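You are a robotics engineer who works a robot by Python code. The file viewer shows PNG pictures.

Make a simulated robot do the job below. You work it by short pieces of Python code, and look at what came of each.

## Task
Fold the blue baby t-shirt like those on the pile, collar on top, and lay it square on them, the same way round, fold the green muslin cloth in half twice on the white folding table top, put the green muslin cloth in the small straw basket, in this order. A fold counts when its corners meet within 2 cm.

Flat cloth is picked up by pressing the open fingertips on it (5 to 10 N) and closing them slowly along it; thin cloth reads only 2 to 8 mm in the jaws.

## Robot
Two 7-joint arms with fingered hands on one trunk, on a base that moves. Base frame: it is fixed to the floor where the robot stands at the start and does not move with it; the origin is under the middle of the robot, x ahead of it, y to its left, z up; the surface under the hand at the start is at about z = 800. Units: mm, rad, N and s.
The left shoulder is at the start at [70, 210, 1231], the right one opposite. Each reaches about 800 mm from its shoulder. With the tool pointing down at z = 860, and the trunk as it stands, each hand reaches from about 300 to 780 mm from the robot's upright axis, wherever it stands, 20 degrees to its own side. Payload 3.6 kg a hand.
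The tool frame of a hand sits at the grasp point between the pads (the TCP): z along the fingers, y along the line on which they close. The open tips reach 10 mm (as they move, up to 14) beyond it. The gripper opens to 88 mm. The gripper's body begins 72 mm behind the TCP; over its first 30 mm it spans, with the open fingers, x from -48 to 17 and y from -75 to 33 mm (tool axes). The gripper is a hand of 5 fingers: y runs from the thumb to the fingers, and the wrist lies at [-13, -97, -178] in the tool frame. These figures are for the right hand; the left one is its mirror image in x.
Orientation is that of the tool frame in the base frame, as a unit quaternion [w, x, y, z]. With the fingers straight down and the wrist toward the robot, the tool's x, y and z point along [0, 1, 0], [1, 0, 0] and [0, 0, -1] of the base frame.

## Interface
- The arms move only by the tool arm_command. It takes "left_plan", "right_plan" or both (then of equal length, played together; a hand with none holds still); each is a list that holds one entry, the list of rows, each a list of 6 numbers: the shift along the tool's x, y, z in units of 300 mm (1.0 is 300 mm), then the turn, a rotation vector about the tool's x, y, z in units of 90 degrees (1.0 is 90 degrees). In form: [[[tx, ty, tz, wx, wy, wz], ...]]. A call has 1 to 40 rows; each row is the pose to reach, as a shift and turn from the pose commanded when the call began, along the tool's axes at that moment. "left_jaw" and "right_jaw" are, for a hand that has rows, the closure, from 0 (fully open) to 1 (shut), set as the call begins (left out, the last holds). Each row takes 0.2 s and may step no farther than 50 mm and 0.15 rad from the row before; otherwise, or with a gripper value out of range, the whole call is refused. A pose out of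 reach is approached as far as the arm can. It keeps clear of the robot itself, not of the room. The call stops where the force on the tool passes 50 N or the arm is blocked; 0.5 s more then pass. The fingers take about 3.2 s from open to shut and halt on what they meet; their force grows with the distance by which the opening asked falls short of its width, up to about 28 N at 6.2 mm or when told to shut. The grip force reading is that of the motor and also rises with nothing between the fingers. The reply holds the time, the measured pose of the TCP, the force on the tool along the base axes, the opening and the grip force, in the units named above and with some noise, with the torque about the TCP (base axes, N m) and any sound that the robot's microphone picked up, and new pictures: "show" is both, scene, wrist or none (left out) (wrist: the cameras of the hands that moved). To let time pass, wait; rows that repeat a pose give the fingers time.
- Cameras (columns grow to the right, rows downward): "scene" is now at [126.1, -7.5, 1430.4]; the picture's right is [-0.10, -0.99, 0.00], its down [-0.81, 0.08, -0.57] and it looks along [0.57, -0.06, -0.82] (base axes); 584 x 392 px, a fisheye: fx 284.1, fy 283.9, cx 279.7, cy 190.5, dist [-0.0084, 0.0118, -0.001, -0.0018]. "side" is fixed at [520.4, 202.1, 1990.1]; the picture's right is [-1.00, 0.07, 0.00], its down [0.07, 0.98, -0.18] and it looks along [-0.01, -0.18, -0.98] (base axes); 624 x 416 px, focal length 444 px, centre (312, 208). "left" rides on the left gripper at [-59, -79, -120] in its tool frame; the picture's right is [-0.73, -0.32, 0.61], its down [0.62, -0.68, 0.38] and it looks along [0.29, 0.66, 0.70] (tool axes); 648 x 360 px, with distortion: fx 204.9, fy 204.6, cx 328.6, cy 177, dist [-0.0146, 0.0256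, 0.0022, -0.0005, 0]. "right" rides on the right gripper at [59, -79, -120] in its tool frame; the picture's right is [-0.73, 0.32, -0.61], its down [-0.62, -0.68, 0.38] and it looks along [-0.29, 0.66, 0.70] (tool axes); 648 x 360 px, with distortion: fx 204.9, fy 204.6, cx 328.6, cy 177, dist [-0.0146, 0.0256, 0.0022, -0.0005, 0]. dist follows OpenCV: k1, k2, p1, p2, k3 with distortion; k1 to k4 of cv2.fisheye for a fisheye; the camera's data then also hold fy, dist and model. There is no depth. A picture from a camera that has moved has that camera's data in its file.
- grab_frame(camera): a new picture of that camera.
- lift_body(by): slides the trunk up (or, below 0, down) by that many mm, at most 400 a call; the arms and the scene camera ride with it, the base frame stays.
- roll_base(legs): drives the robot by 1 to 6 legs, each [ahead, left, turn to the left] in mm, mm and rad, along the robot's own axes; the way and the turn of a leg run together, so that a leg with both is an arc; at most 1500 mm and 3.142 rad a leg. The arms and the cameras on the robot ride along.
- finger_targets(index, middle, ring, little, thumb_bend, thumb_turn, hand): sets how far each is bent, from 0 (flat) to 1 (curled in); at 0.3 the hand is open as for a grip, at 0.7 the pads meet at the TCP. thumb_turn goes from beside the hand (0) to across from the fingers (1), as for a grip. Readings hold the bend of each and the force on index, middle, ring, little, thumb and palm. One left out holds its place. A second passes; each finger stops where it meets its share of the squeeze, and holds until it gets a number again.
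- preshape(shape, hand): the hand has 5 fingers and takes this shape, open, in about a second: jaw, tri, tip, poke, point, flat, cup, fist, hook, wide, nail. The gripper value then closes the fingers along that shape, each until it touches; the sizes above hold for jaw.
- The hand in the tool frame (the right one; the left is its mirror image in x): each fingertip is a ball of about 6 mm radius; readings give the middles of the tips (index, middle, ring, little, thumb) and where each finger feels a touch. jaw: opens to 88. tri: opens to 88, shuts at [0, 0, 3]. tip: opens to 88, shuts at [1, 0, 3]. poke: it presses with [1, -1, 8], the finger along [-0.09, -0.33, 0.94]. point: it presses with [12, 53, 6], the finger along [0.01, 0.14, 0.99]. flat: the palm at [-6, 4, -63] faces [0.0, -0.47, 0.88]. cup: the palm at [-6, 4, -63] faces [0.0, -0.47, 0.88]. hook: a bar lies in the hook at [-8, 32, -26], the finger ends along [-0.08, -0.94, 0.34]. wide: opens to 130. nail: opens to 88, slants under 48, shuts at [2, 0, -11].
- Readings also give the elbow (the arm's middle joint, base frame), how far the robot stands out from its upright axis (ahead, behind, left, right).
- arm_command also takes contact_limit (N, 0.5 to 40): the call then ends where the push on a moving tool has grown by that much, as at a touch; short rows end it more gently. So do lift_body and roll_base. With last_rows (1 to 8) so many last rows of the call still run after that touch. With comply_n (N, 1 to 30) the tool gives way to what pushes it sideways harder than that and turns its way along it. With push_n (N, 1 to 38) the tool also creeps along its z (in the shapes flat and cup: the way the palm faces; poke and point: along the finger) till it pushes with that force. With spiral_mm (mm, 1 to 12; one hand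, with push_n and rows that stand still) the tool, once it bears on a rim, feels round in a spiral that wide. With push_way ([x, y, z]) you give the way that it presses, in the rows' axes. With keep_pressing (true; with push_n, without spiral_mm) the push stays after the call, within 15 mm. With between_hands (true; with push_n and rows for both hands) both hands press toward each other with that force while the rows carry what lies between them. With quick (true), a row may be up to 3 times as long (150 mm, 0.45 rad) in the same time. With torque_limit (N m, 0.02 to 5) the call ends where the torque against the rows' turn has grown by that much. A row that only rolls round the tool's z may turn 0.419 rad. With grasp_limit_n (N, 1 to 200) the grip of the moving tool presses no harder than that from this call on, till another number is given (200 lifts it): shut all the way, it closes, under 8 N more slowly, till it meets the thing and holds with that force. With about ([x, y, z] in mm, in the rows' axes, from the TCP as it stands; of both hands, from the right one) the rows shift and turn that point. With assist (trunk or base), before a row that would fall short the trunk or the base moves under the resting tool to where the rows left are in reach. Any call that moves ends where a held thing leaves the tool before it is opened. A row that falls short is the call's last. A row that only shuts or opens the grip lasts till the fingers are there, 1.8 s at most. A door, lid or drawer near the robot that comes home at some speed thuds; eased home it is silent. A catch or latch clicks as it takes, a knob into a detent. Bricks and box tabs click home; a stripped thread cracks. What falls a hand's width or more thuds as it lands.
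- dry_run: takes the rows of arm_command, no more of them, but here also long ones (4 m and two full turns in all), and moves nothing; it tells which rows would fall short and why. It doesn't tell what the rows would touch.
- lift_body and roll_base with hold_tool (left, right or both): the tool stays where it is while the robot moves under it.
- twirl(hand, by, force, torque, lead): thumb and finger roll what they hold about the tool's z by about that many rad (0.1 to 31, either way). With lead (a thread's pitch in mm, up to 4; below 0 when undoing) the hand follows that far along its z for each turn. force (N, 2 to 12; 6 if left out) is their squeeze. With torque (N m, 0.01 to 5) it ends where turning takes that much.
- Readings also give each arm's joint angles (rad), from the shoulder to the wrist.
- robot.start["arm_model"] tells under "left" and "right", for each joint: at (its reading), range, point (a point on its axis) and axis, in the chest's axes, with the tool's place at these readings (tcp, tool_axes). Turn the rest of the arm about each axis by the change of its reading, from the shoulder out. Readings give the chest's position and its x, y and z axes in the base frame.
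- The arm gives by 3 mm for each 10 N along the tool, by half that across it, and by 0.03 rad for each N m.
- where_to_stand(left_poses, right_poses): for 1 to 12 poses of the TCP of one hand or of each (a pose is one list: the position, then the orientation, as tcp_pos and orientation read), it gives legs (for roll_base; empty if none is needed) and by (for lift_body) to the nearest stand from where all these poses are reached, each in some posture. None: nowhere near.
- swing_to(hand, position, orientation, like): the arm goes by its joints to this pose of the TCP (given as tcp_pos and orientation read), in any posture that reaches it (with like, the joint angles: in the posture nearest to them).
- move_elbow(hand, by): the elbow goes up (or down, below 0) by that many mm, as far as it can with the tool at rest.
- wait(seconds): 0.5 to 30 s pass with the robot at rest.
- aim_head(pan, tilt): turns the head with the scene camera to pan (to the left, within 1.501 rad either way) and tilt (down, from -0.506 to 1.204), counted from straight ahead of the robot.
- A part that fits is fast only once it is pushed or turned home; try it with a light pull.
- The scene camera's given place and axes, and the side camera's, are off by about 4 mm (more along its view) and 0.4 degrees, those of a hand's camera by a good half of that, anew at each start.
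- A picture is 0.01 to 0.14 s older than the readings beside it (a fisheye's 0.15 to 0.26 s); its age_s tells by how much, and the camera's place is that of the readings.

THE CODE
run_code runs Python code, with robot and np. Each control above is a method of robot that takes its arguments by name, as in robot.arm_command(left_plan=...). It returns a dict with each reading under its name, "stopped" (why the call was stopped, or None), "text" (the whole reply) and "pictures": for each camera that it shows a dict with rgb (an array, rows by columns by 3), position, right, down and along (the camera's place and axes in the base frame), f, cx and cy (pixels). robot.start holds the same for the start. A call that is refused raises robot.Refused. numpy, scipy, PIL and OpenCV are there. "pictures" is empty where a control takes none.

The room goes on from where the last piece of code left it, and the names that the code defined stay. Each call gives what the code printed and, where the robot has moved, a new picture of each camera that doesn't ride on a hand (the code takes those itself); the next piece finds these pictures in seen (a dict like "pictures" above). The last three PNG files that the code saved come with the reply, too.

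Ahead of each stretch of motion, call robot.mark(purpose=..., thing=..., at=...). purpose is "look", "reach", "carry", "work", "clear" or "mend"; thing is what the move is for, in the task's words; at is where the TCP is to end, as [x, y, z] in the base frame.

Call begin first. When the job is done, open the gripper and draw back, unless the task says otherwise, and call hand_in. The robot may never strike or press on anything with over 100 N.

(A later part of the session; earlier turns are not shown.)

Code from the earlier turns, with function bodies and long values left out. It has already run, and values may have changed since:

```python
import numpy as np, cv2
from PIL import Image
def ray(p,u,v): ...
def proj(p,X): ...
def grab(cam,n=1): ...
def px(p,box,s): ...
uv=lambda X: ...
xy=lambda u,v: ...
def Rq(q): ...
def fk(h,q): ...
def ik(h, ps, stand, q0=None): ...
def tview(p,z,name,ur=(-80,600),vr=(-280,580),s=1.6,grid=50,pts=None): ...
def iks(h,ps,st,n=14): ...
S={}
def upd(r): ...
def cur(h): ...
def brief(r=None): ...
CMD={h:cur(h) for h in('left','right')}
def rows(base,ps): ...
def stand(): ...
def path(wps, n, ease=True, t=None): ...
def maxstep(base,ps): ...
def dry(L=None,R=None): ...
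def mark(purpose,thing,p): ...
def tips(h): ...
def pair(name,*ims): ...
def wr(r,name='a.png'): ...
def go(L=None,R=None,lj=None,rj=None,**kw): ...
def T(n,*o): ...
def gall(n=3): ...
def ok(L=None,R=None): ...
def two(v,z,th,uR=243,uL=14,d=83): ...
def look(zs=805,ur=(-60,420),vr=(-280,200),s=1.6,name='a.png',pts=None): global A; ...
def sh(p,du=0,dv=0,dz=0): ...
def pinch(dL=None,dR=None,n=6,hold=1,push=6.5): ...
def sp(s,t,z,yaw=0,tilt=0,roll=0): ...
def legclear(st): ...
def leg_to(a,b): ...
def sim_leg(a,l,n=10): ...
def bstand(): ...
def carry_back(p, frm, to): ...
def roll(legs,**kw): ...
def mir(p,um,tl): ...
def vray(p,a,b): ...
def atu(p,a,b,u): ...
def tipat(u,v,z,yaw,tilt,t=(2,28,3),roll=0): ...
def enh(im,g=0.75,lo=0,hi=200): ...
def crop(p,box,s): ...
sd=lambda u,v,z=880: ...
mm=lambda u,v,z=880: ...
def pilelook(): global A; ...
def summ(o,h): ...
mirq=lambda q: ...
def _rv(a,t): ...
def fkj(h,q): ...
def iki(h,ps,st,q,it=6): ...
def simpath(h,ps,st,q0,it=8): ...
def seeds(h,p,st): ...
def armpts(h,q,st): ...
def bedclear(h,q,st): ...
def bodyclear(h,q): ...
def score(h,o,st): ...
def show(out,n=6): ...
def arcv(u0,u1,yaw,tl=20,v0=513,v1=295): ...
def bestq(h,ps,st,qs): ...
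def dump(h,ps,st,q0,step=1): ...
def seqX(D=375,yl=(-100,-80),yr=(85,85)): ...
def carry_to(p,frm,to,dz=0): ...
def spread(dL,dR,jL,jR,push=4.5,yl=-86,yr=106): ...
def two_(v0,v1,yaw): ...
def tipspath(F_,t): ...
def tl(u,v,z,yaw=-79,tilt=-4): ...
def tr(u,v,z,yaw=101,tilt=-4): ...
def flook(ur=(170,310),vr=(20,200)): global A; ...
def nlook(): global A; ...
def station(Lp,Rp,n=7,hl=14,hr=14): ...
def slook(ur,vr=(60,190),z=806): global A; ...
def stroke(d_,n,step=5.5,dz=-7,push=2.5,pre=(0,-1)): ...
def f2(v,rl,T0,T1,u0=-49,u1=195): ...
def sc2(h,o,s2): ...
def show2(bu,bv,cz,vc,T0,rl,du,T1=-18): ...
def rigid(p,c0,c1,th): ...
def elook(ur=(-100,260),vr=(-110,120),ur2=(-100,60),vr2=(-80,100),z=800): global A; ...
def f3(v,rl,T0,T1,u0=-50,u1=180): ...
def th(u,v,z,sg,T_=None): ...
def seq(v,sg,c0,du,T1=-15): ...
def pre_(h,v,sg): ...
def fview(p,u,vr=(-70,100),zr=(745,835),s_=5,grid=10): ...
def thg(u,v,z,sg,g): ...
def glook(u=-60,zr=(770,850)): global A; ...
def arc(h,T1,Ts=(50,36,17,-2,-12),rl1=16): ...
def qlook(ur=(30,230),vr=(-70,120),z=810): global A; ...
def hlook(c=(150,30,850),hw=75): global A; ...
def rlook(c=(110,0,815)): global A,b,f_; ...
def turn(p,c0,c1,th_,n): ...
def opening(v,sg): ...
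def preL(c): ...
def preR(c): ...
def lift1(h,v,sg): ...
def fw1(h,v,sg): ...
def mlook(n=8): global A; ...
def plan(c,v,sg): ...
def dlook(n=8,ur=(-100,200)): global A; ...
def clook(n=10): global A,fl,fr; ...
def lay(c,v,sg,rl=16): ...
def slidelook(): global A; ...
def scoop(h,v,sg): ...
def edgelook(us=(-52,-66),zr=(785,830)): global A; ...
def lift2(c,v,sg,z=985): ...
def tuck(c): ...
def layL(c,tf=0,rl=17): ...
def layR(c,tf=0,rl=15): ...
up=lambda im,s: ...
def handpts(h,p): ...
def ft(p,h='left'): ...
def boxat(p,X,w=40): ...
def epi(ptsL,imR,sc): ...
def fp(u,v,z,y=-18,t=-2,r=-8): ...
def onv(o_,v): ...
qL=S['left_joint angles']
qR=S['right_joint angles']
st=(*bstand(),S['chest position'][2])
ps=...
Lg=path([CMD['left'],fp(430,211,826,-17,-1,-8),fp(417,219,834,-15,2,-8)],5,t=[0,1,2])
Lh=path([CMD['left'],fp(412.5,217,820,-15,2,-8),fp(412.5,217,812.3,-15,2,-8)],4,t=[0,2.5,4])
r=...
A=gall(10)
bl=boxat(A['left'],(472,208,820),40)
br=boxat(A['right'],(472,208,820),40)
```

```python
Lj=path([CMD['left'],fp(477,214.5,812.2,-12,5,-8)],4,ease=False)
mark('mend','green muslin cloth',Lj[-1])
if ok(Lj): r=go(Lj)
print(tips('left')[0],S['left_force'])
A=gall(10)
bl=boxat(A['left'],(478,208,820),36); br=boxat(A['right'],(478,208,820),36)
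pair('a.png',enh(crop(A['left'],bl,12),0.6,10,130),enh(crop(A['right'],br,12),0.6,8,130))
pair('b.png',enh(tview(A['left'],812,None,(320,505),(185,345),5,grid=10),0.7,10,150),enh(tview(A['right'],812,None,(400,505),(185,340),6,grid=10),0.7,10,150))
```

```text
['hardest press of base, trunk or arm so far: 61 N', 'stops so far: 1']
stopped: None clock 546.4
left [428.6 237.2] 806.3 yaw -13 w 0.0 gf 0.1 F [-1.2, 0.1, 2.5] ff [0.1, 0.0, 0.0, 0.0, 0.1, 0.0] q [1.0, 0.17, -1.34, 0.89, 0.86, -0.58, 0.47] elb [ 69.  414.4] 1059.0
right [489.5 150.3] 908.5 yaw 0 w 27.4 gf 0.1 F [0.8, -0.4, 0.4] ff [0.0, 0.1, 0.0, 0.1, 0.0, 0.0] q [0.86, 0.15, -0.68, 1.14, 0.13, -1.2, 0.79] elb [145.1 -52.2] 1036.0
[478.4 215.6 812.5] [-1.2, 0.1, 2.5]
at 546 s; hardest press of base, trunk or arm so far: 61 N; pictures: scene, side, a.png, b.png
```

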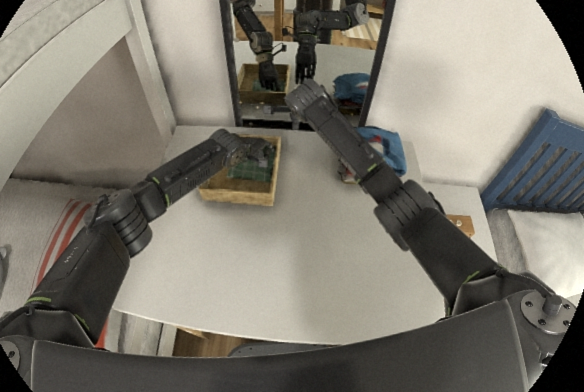

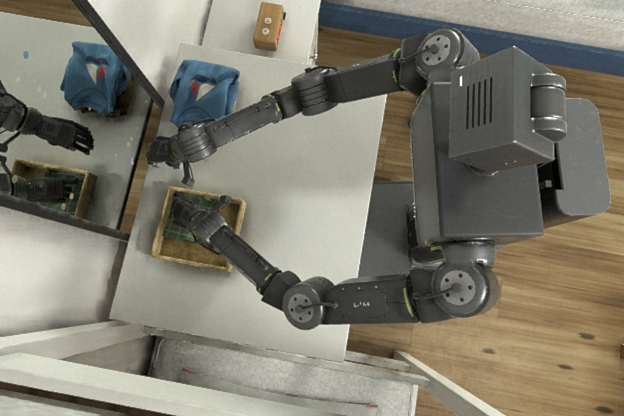

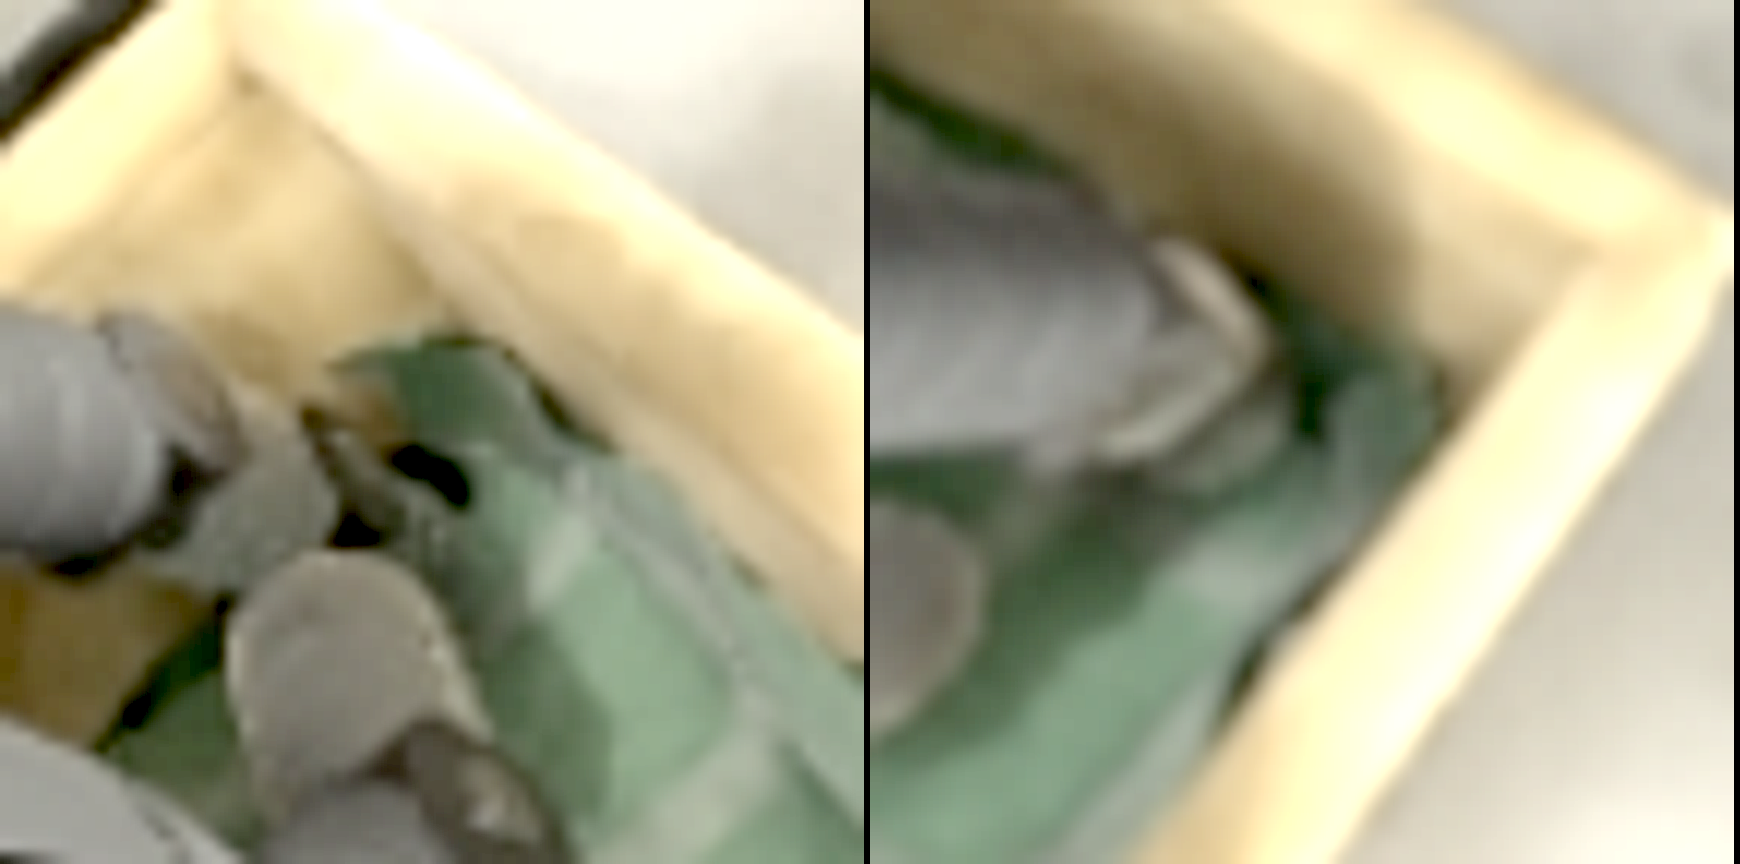

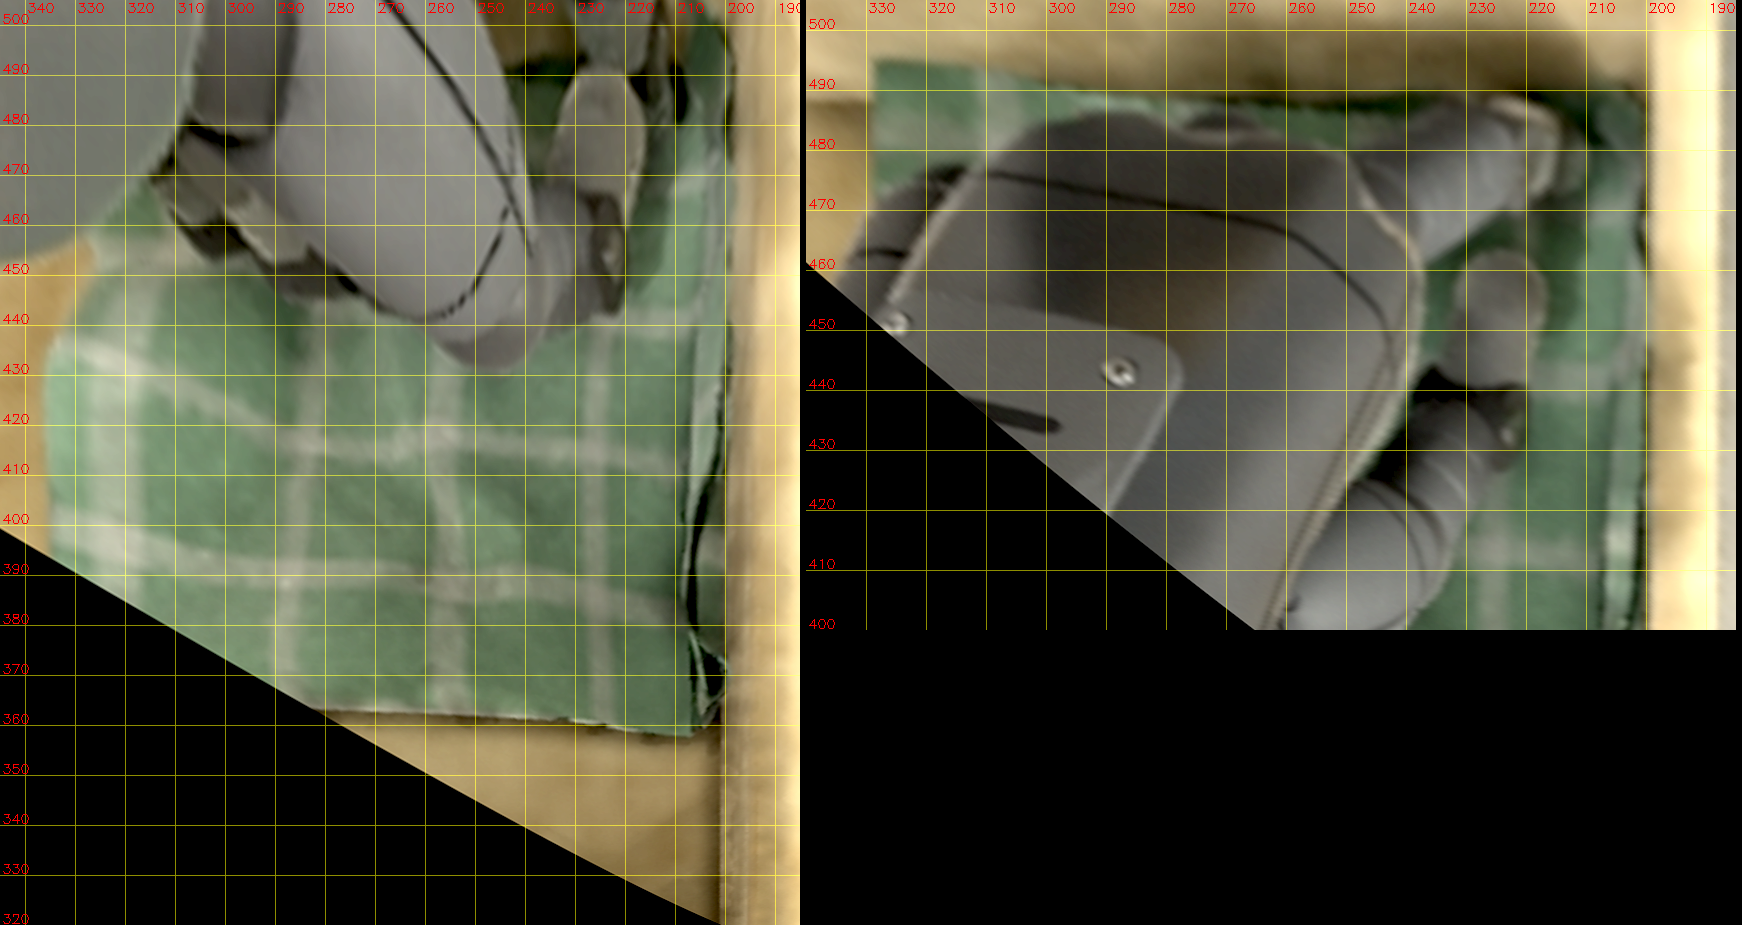

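```python
l=px(A['left'],bl,12); r_=px(A['right'],br,12)
T('P4',l(480,455),r_(445,450))
T('l4 stripe',l(560,545),r_(350,575))
for n,a in [('P2',(335,362)),('top',(490,342)),('P3?',(575,465)),('P3??',(650,465)),('x',(560,415))]:
    o,d=ray(*l(*a)); print(n,[(z,uv(o+d*(z-o[2])/d[2]).round(0).tolist()) for z in (808,815,822,829,836)])
pair('a.png',enh(crop(A['left'],bl,12),0.55,10,120),epi([(335,362),(490,342),(575,465),(480,455),(650,465)],enh(crop(A['right'],br,12),0.5,8,110),12))
pair('b.png',enh(crop(A['side'],(160,180,200,220),20),0.6,10,150),enh(crop(A['scene'],(250,130,290,170),20),0.6,10,150))
```

```text
P4 [478.9 206.6] 815.9 [0.5, 0.5]
l4 stripe [469.3 206.6] 812.1 [0.1, 0.1]
P2 [(808, [514.0, 208.0]), (815, [503.0, 209.0]), (822, [492.0, 209.0]), (829, [481.0, 209.0]), (836, [470.0, 210.0])]
top [(808, [500.0, 198.0]), (815, [490.0, 199.0]), (822, [480.0, 200.0]), (829, [470.0, 201.0]), (836, [460.0, 202.0])]
P3? [(808, [480.0, 201.0]), (815, [471.0, 202.0]), (822, [462.0, 203.0]), (829, [453.0, 204.0]), (836, [444.0, 204.0])]
P3?? [(808, [474.0, 197.0]), (815, [465.0, 198.0]), (822, [457.0, 199.0]), (829, [448.0, 200.0]), (836, [440.0, 202.0])]
x [(808, [486.0, 199.0]), (815, [477.0, 200.0]), (822, [468.0, 201.0]), (829, [458.0, 202.0]), (836, [449.0, 203.0])]
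at 546 s; hardest press of base, trunk or arm so far: 61 N; pictures: a.png, b.png
```

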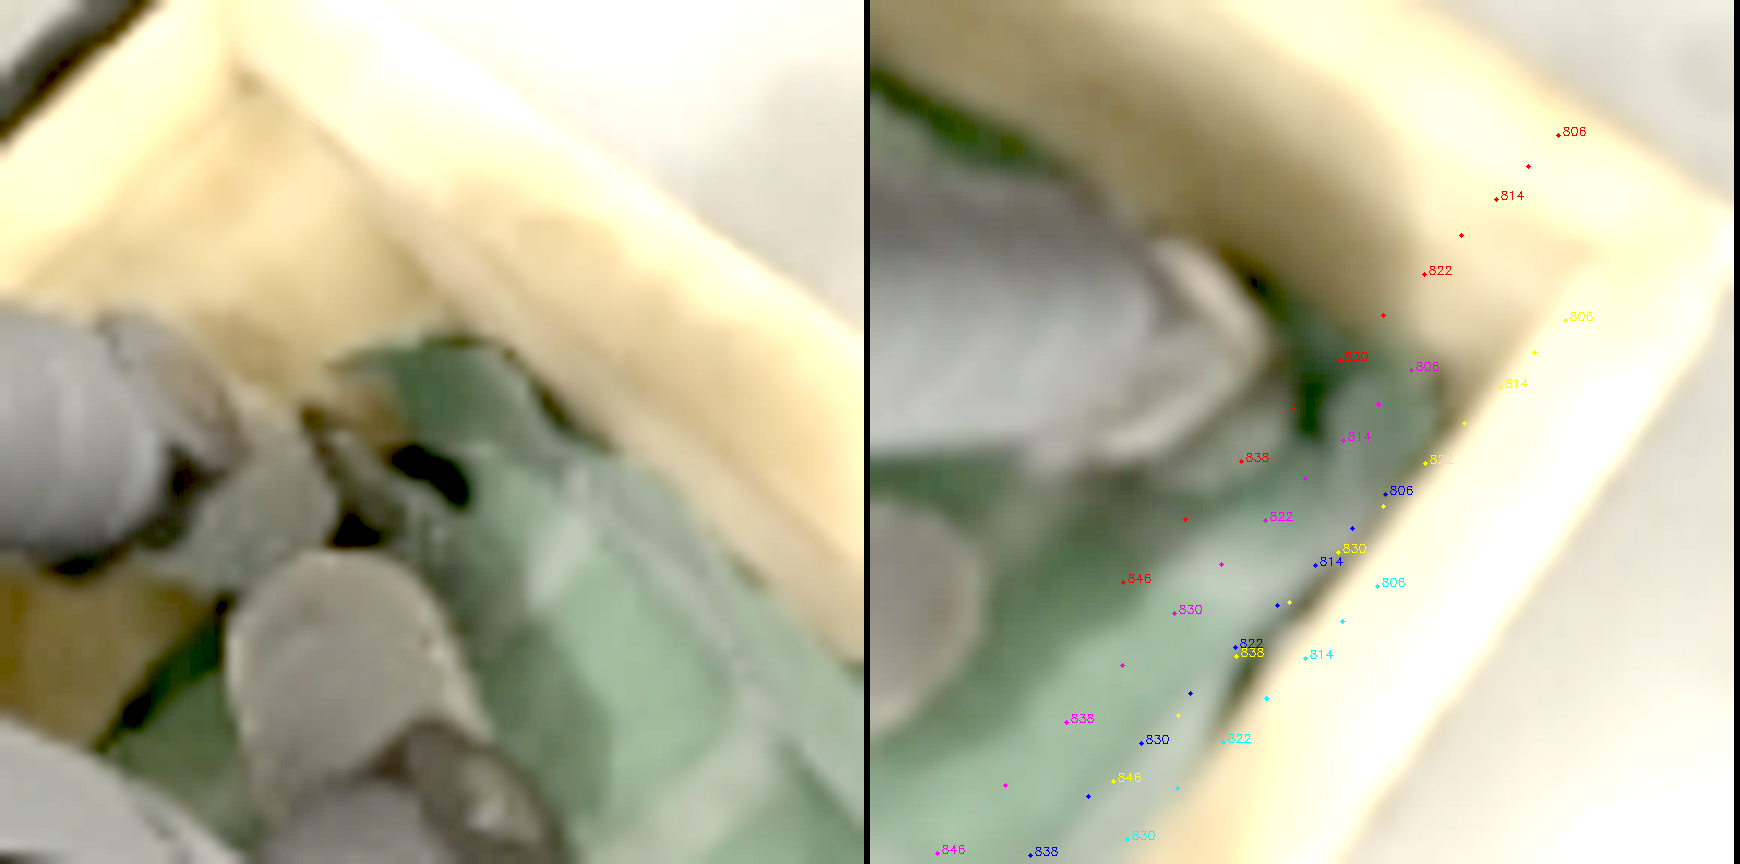

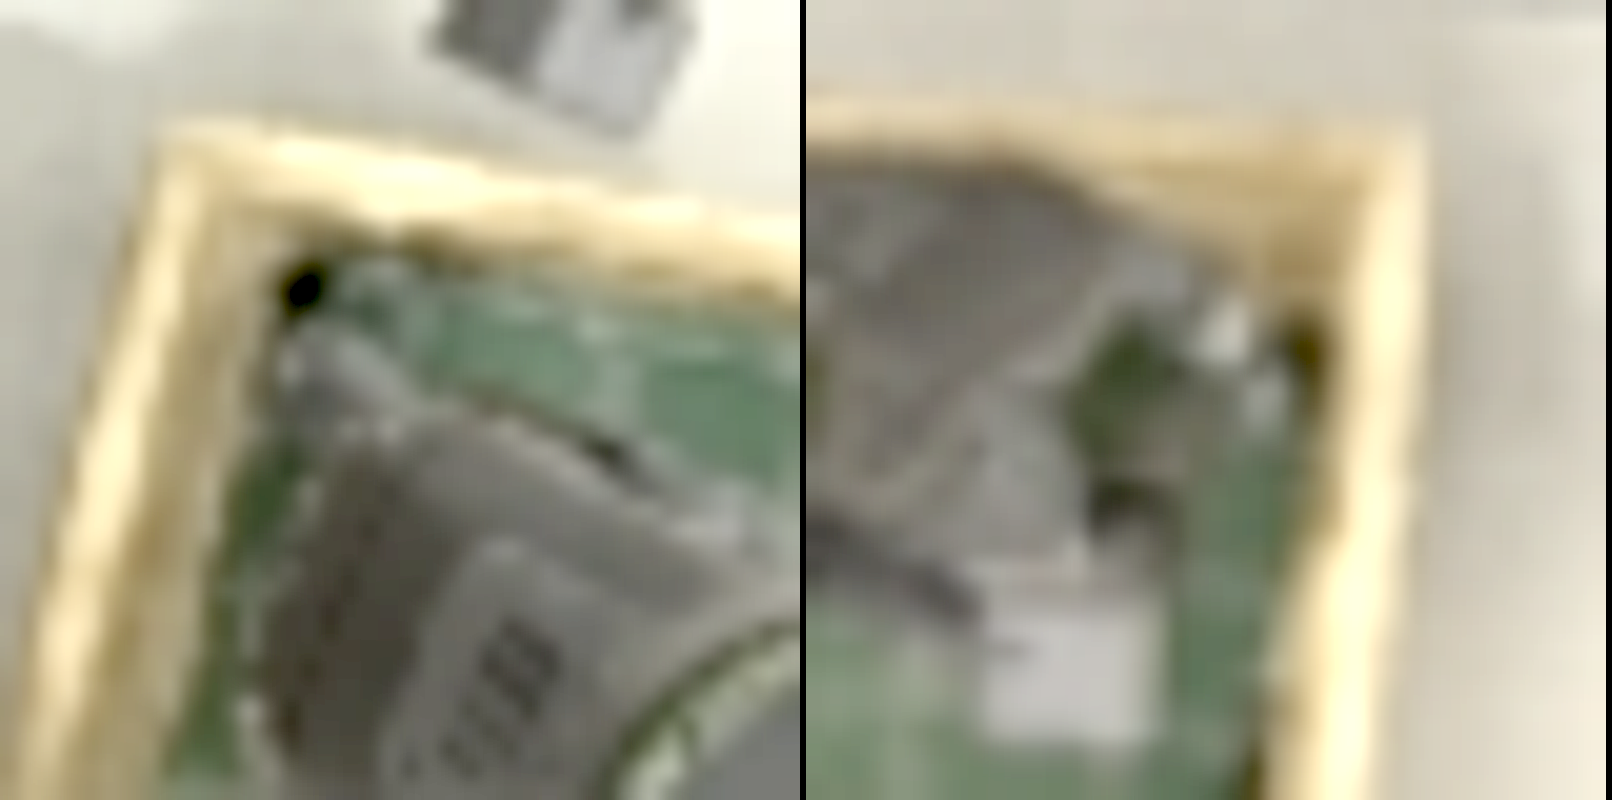

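```python
Lk=[fp(479.3,214.5,812.2,-12,5,-8),fp(479,214.8,816,-12,5,-8)]+path([fp(479,214.8,816,-12,5,-8),fp(476,219,832,-12,5,-8),fp(462,250,868,-12,4,-13)],6,t=[0,2,6])
mark('clear','green muslin cloth',Lk[-1])
if ok(Lk): r=go(Lk)
print(tips('left')[0],S['left_force'])
A=gall(16)
bl=boxat(A['left'],(480,208,820),30); br=boxat(A['right'],(480,208,820),30)
pair('a.png',enh(crop(A['left'],bl,15),0.6,10,130),enh(crop(A['right'],br,15),0.6,8,130))
pair('b.png',enh(tview(A['left'],812,None,(320,505),(185,345),5,grid=10),0.7,10,150),enh(tview(A['right'],812,None,(400,505),(185,340),6,grid=10),0.7,10,150))
pair('c.png',enh(crop(A['side'],(160,180,200,220),20),0.6,10,150),enh(crop(A['scene'],(250,130,290,170),20),0.6,10,150))
```

```text
['hardest press of base, trunk or arm so far: 61 N', 'stops so far: 1']
stopped: None clock 548.6
left [413.3 271.8] 861.4 yaw -13 w 80.6 gf 0.1 F [0.3, -0.1, -0.6] ff [0.0, 0.1, 0.0, 0.0, 0.0, 0.0] q [1.05, 0.37, -1.3, 1.15, 1.01, -0.7, 0.46] elb [ 56.3 473. ] 1079.0
right [489.9 150.4] 908.1 yaw 0 w 27.4 gf 0.0 F [1.0, -0.3, 0.2] ff [0.0, 0.1, 0.0, 0.0, 0.1, 0.1] q [0.86, 0.15, -0.68, 1.14, 0.13, -1.2, 0.79] elb [144.4 -53.4] 1037.0
[461.2 249.8 867.1] [0.3, -0.1, -0.6]
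at 549 s; hardest press of base, trunk or arm so far: 61 N; pictures: scene, side, a.png, b.png, c.png
```

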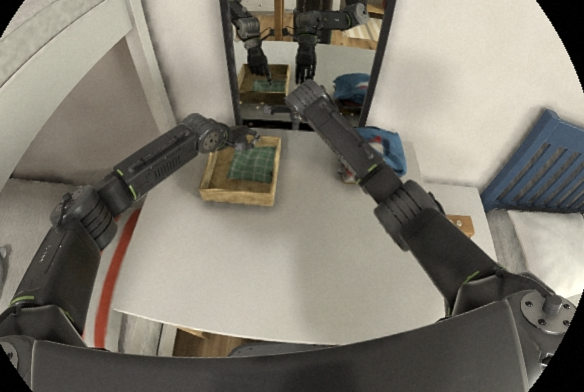

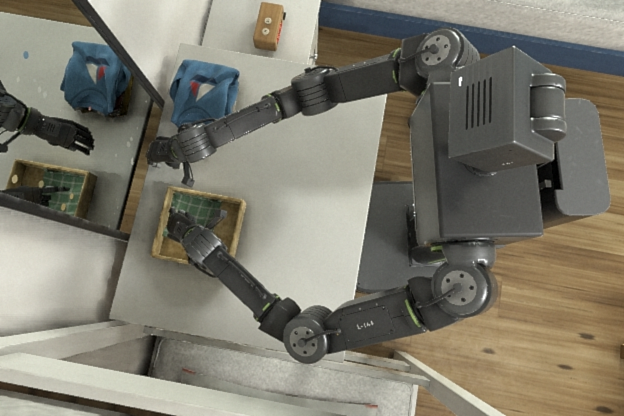

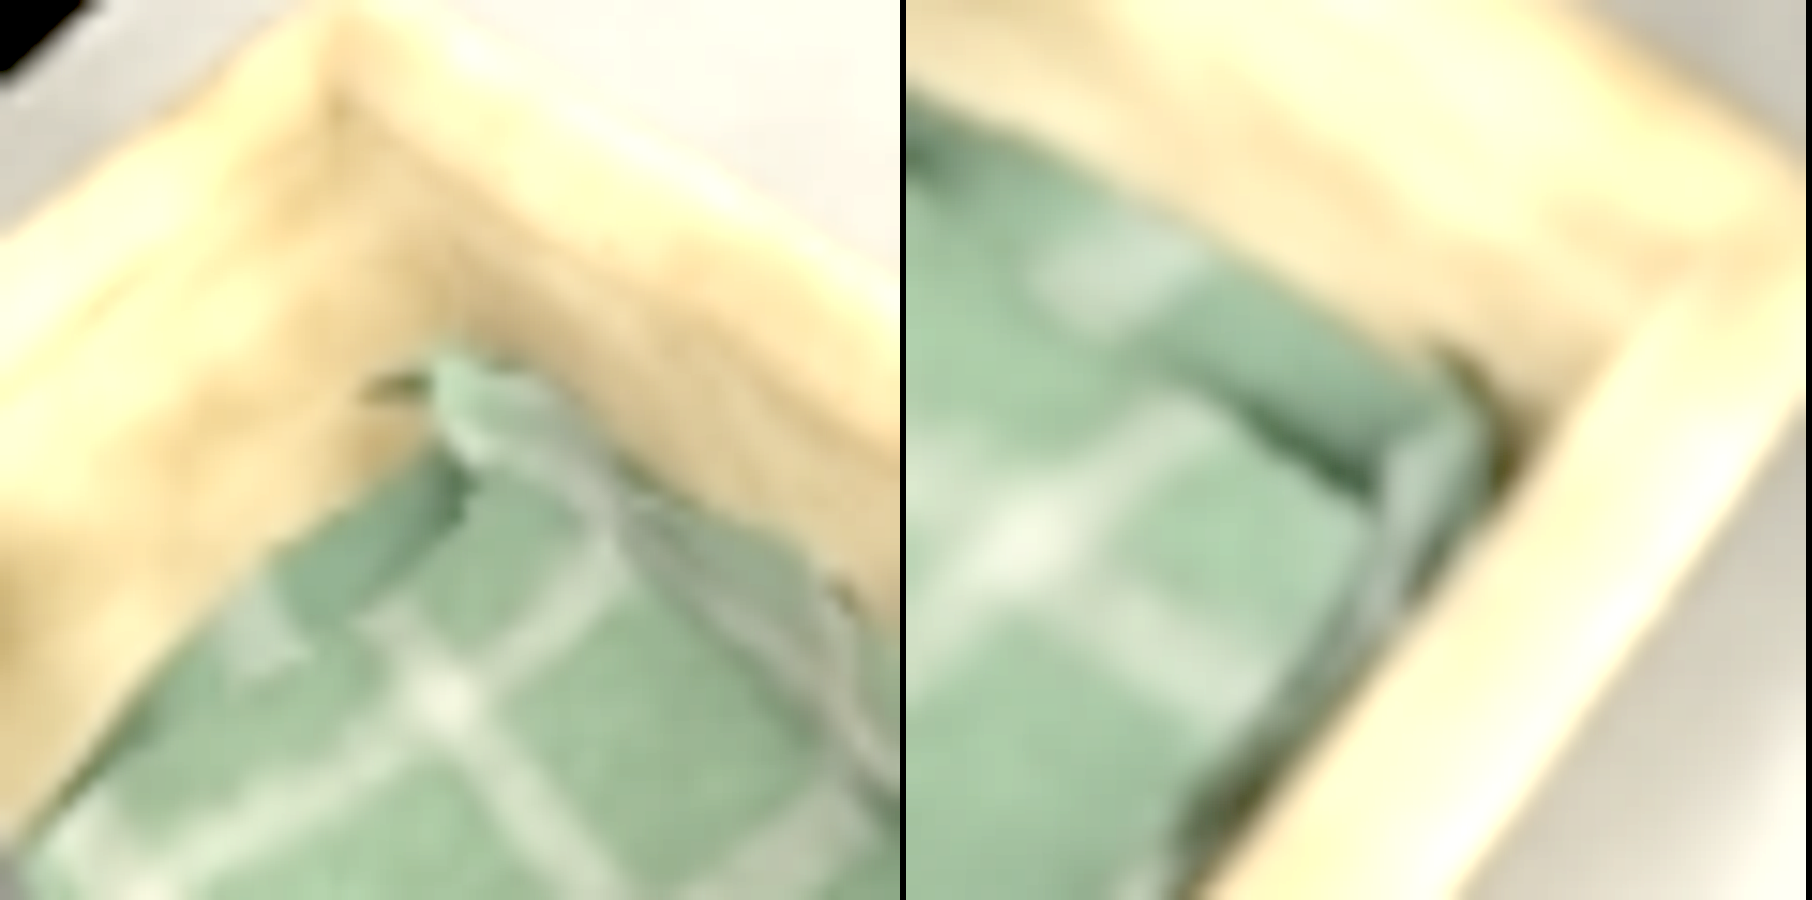

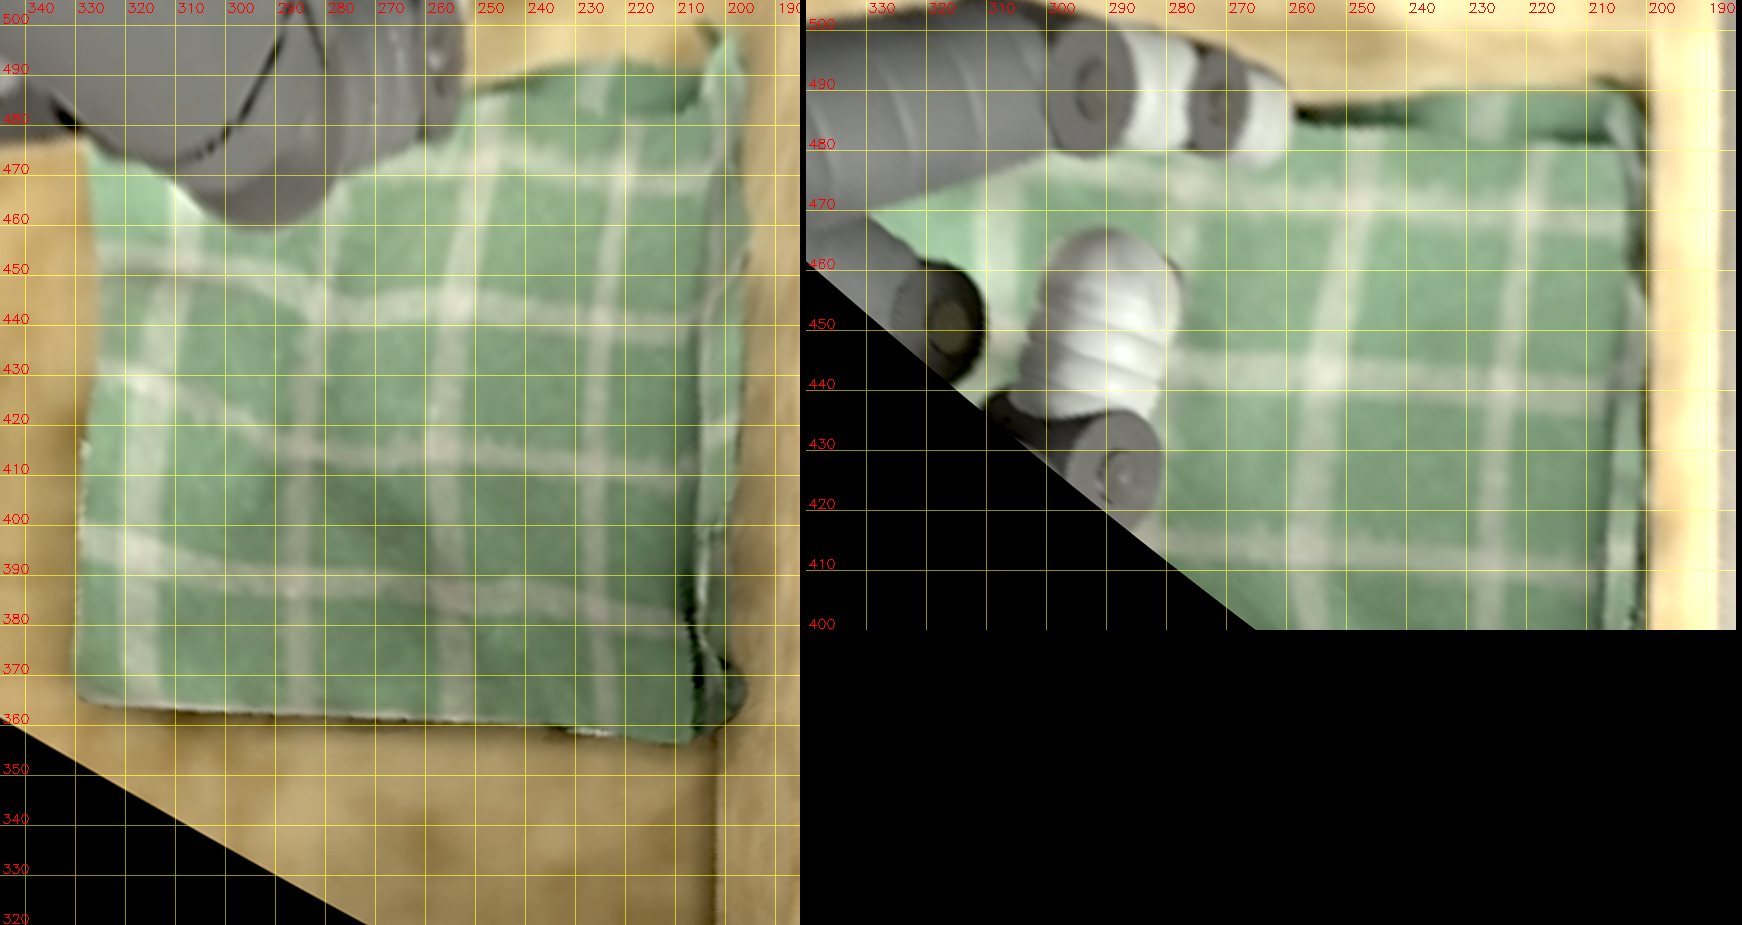

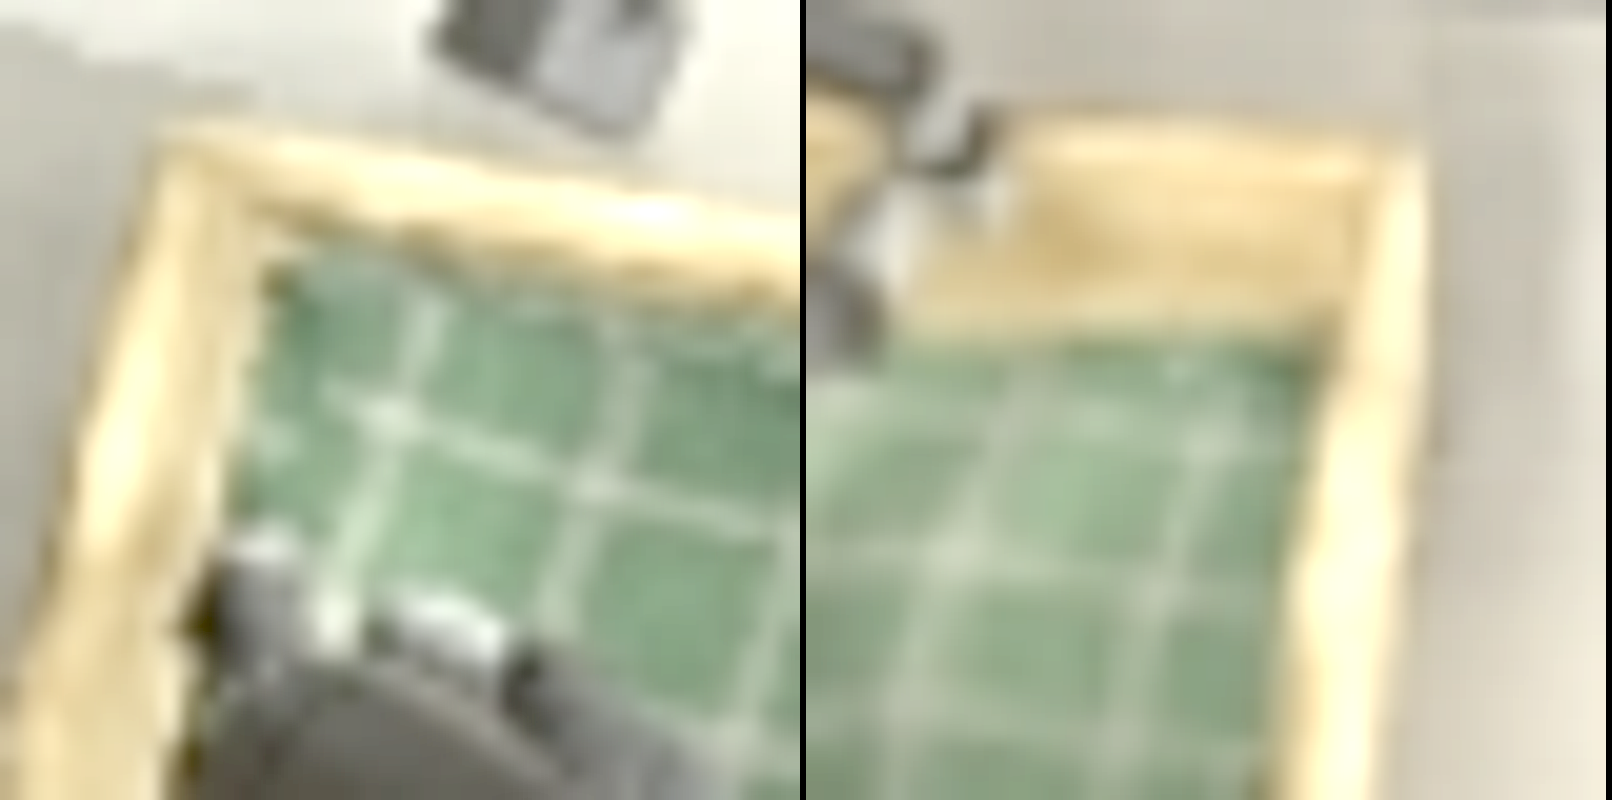

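```python
l=px(A['left'],bl,15); r_=px(A['right'],br,15)
P4=T('P4',l(510,480),r_(469,510))
P3=T('P3',l(442,350),r_(534,410))
P2=T('P2',l(365,392),r_(524,348))
T('l3 edge low',l(470,460),r_(480,465))
T('l2 s1 edge',l(245,570),r_(265,230))
T('l4 s1 edge',l(380,610),r_(280,400))
T('c41',l(440,700),r_(120,550))
Ps=[P2,P3,P4]; print(np.array([[np.linalg.norm(a-b) for a in Ps] for b in Ps]))
for z1 in (806,810,814,818,822):
    X=np.array([*xy(489.5,201),z1]); print(z1,[round(np.linalg.norm(X-p),1) for p in Ps], (proj(A['left'],X)-bl[:2])*15,(proj(A['right'],X)-br[:2])*15)
pair('a.png',enh(crop(A['left'],bl,15),1.0,20,170),epi([(365,392),(442,350),(510,480),(430,445),(530,372)],enh(crop(A['right'],br,15),1.0,20,170),15))
Image.fromarray(up(enh(A['left']['rgb'],0.9,10,200),2.8)).save('b.png')
```

```text
P4 [479.7 205.1] 815.2 [0.3, 0.3]
P3 [480.3 205.4] 830.2 [0.7, 0.7]
P2 [485.7 209.1] 825.9 [0.5, 0.5]
l3 edge low [481.4 206.4] 817.8 [0.1, 0.1]
l2 s1 edge [485.8 224.8] 820.1 [0.2, 0.2]
l4 s1 edge [481.2 218.4] 811.7 [0.0, 0.0]
c41 [469.7 220. ] 811.8 [0.7, 0.7]
[[ 0.   7.8 12.9]
 [ 7.8  0.  15. ]
 [12.9 15.   0. ]]
806 [np.float64(21.8), np.float64(26.3), np.float64(14.1)] [500.6 457.2] [581.6 463.7]
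810 [np.float64(18.2), np.float64(22.6), np.float64(11.9)] [484.5 425.9] [598.4 443.4]
814 [np.float64(14.9), np.float64(19.1), np.float64(10.7)] [468.1 393.8] [615.7 422.5]
818 [np.float64(11.9), np.float64(15.9), np.float64(11.0)] [451.3 361.1] [633.4 401.1]
822 [np.float64(9.8), np.float64(13.1), np.float64(12.6)] [434.1 327.5] [651.5 379.1]
at 549 s; hardest press of base, trunk or arm so far: 61 N; pictures: a.png, b.png
```

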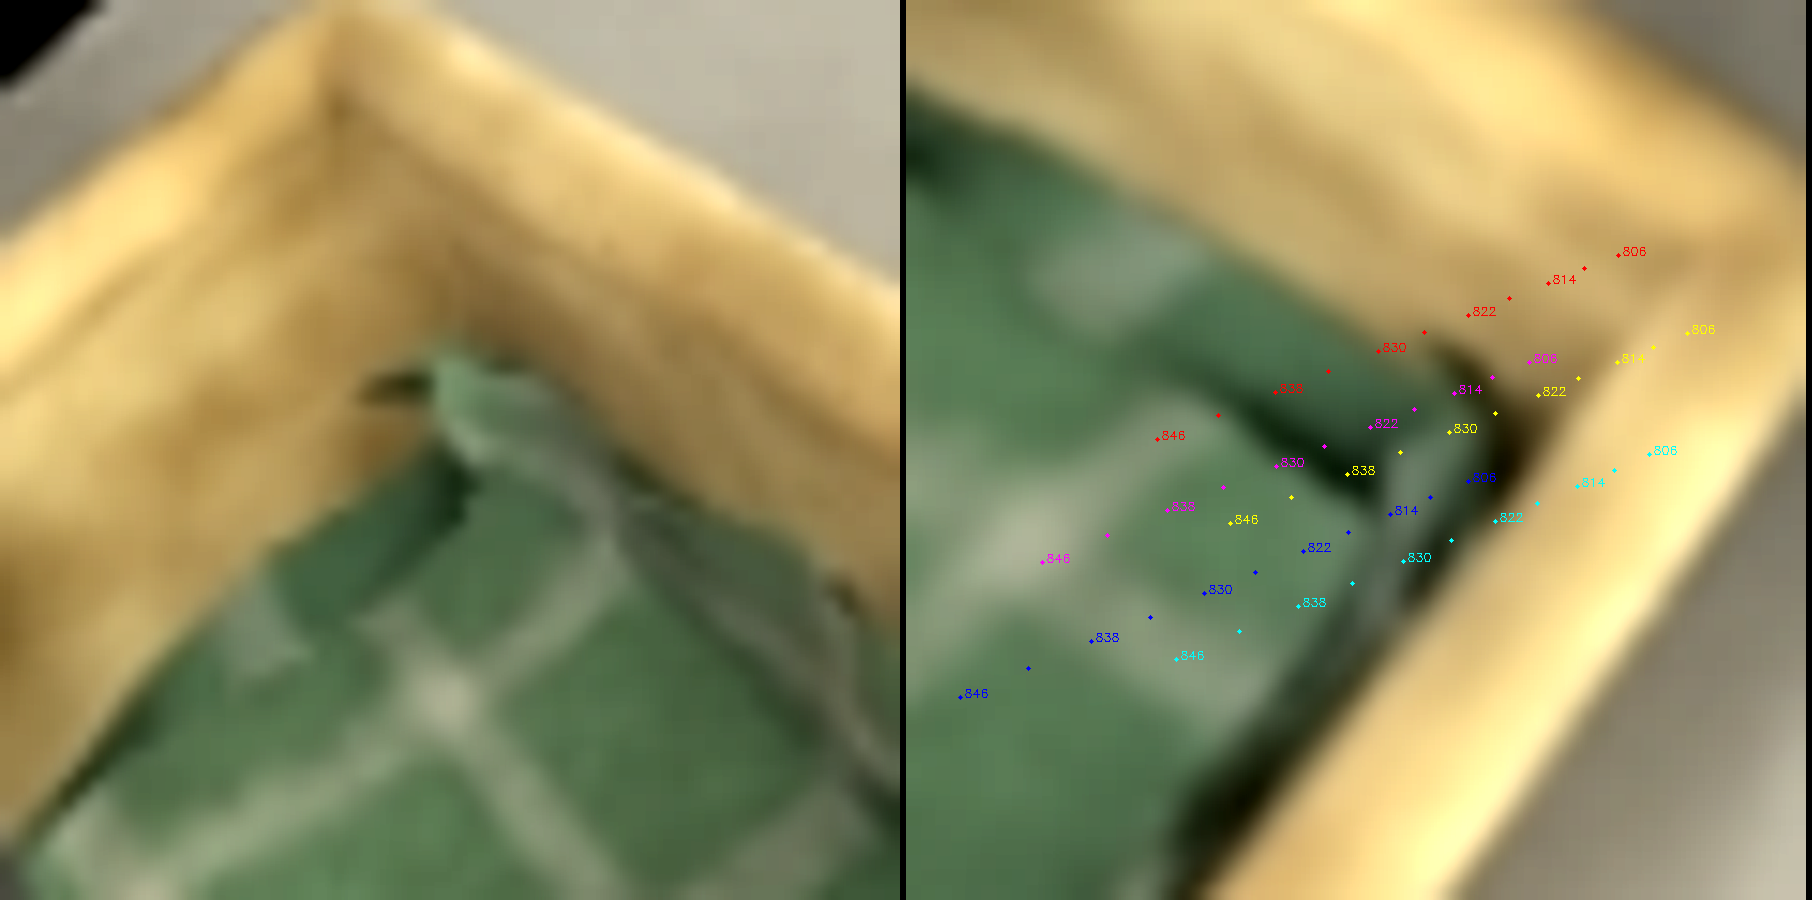

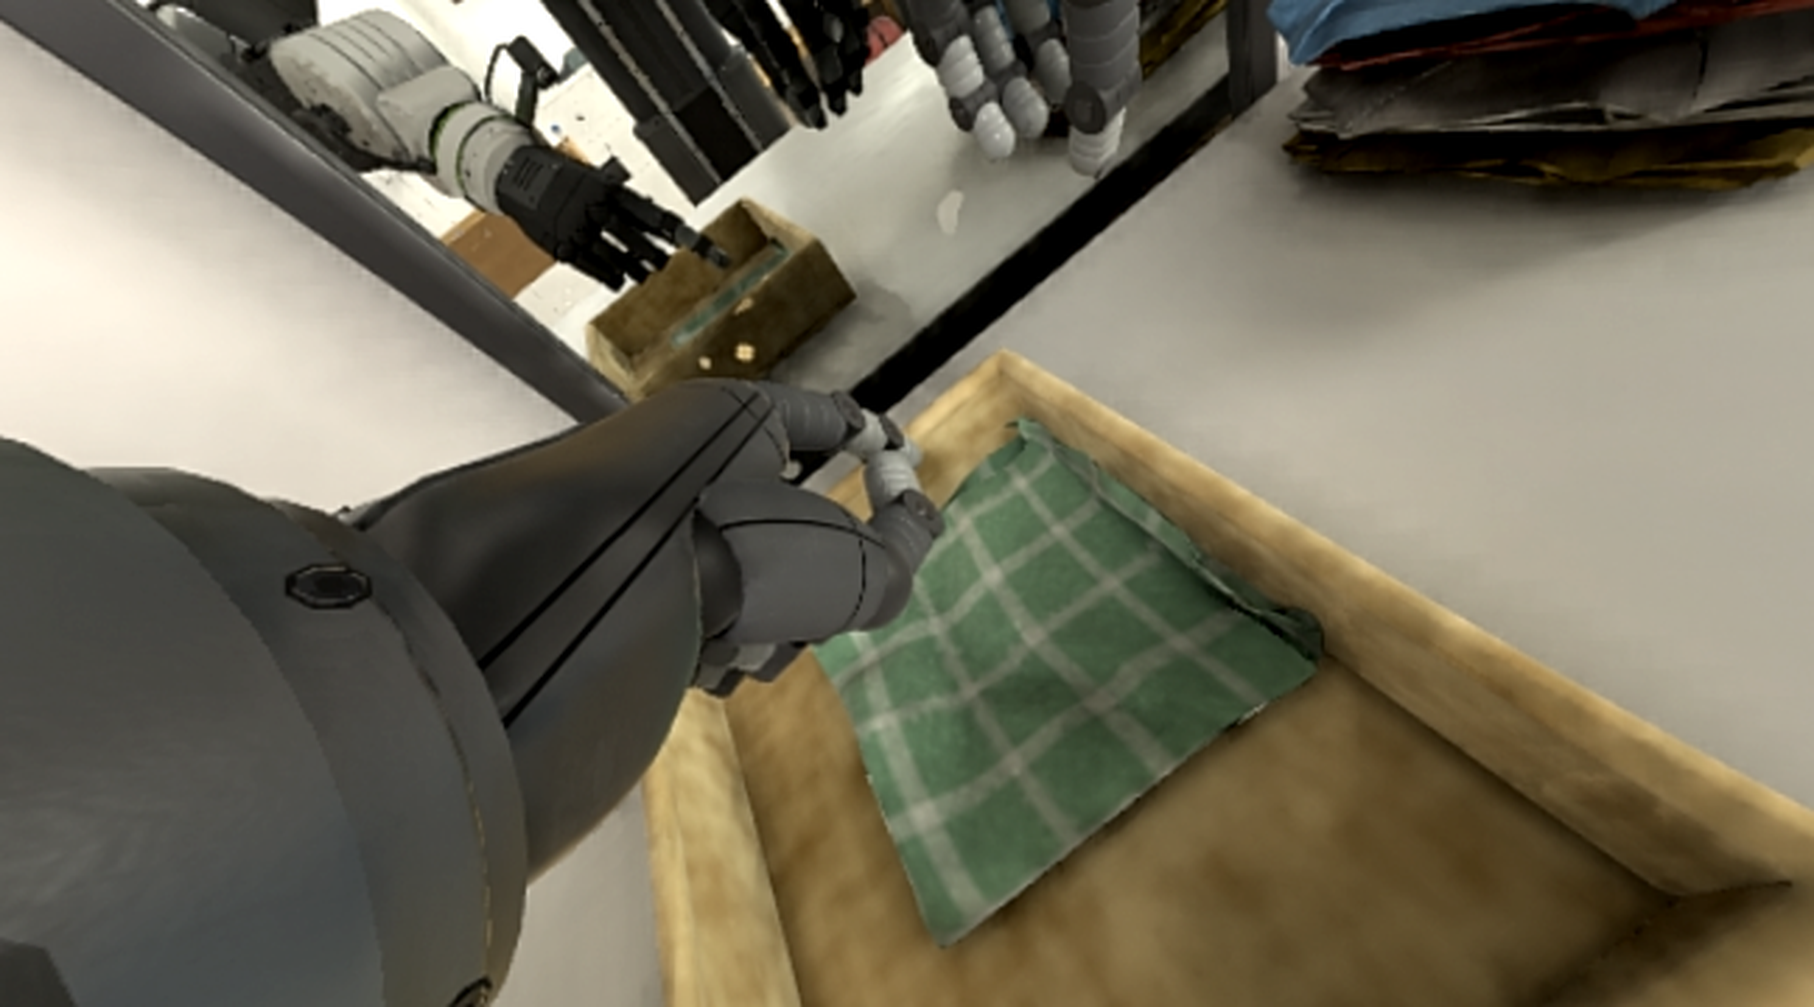

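```python
B={c:grab(c,40) for c in ('left','right')}
def huemap(p,box,s):
    im=cv2.resize(p['rgb'][box[1]:box[3],box[0]:box[2]].astype(np.float32),None,fx=s,fy=s,interpolation=cv2.INTER_CUBIC)
    g=(im[...,1]-im[...,0])/(im[...,1]+im[...,0]+8)
    return cv2.applyColorMap(np.clip((g+0.18)/0.4*255,0,255).astype(np.uint8),cv2.COLORMAP_TURBO)[...,::-1].copy()
b1=boxat(B['left'],(483,205,818),18); b2=boxat(B['right'],(483,205,818),18)
def ann(im,p,box,s):
    for z in (804,808,812,816,820,824,828):
        for (u_,v_),c in(((489.5,200),(255,255,255)),((486,203),(255,0,255))):
            m=proj(p,np.array([*xy(u_,v_),z])); q=(int((m[0]-box[0]+.5)*s),int((m[1]-box[1]+.5)*s)); cv2.circle(im,q,3,c,-1); cv2.putText(im,str(z),(q[0]+4,q[1]+4),0,.4,c,1)
    return im
pair('a.png',ann(enh(crop(B['left'],b1,25),0.7,10,150),B['left'],b1,25),ann(enh(crop(B['right'],b2,25),0.7,10,150),B['right'],b2,25))
pair('b.png',ann(huemap(B['left'],b1,25),B['left'],b1,25),ann(huemap(B['right'],b2,25),B['right'],b2,25))
```

```text
at 549 s; hardest press of base, trunk or arm so far: 61 N; pictures: a.png, b.png
```

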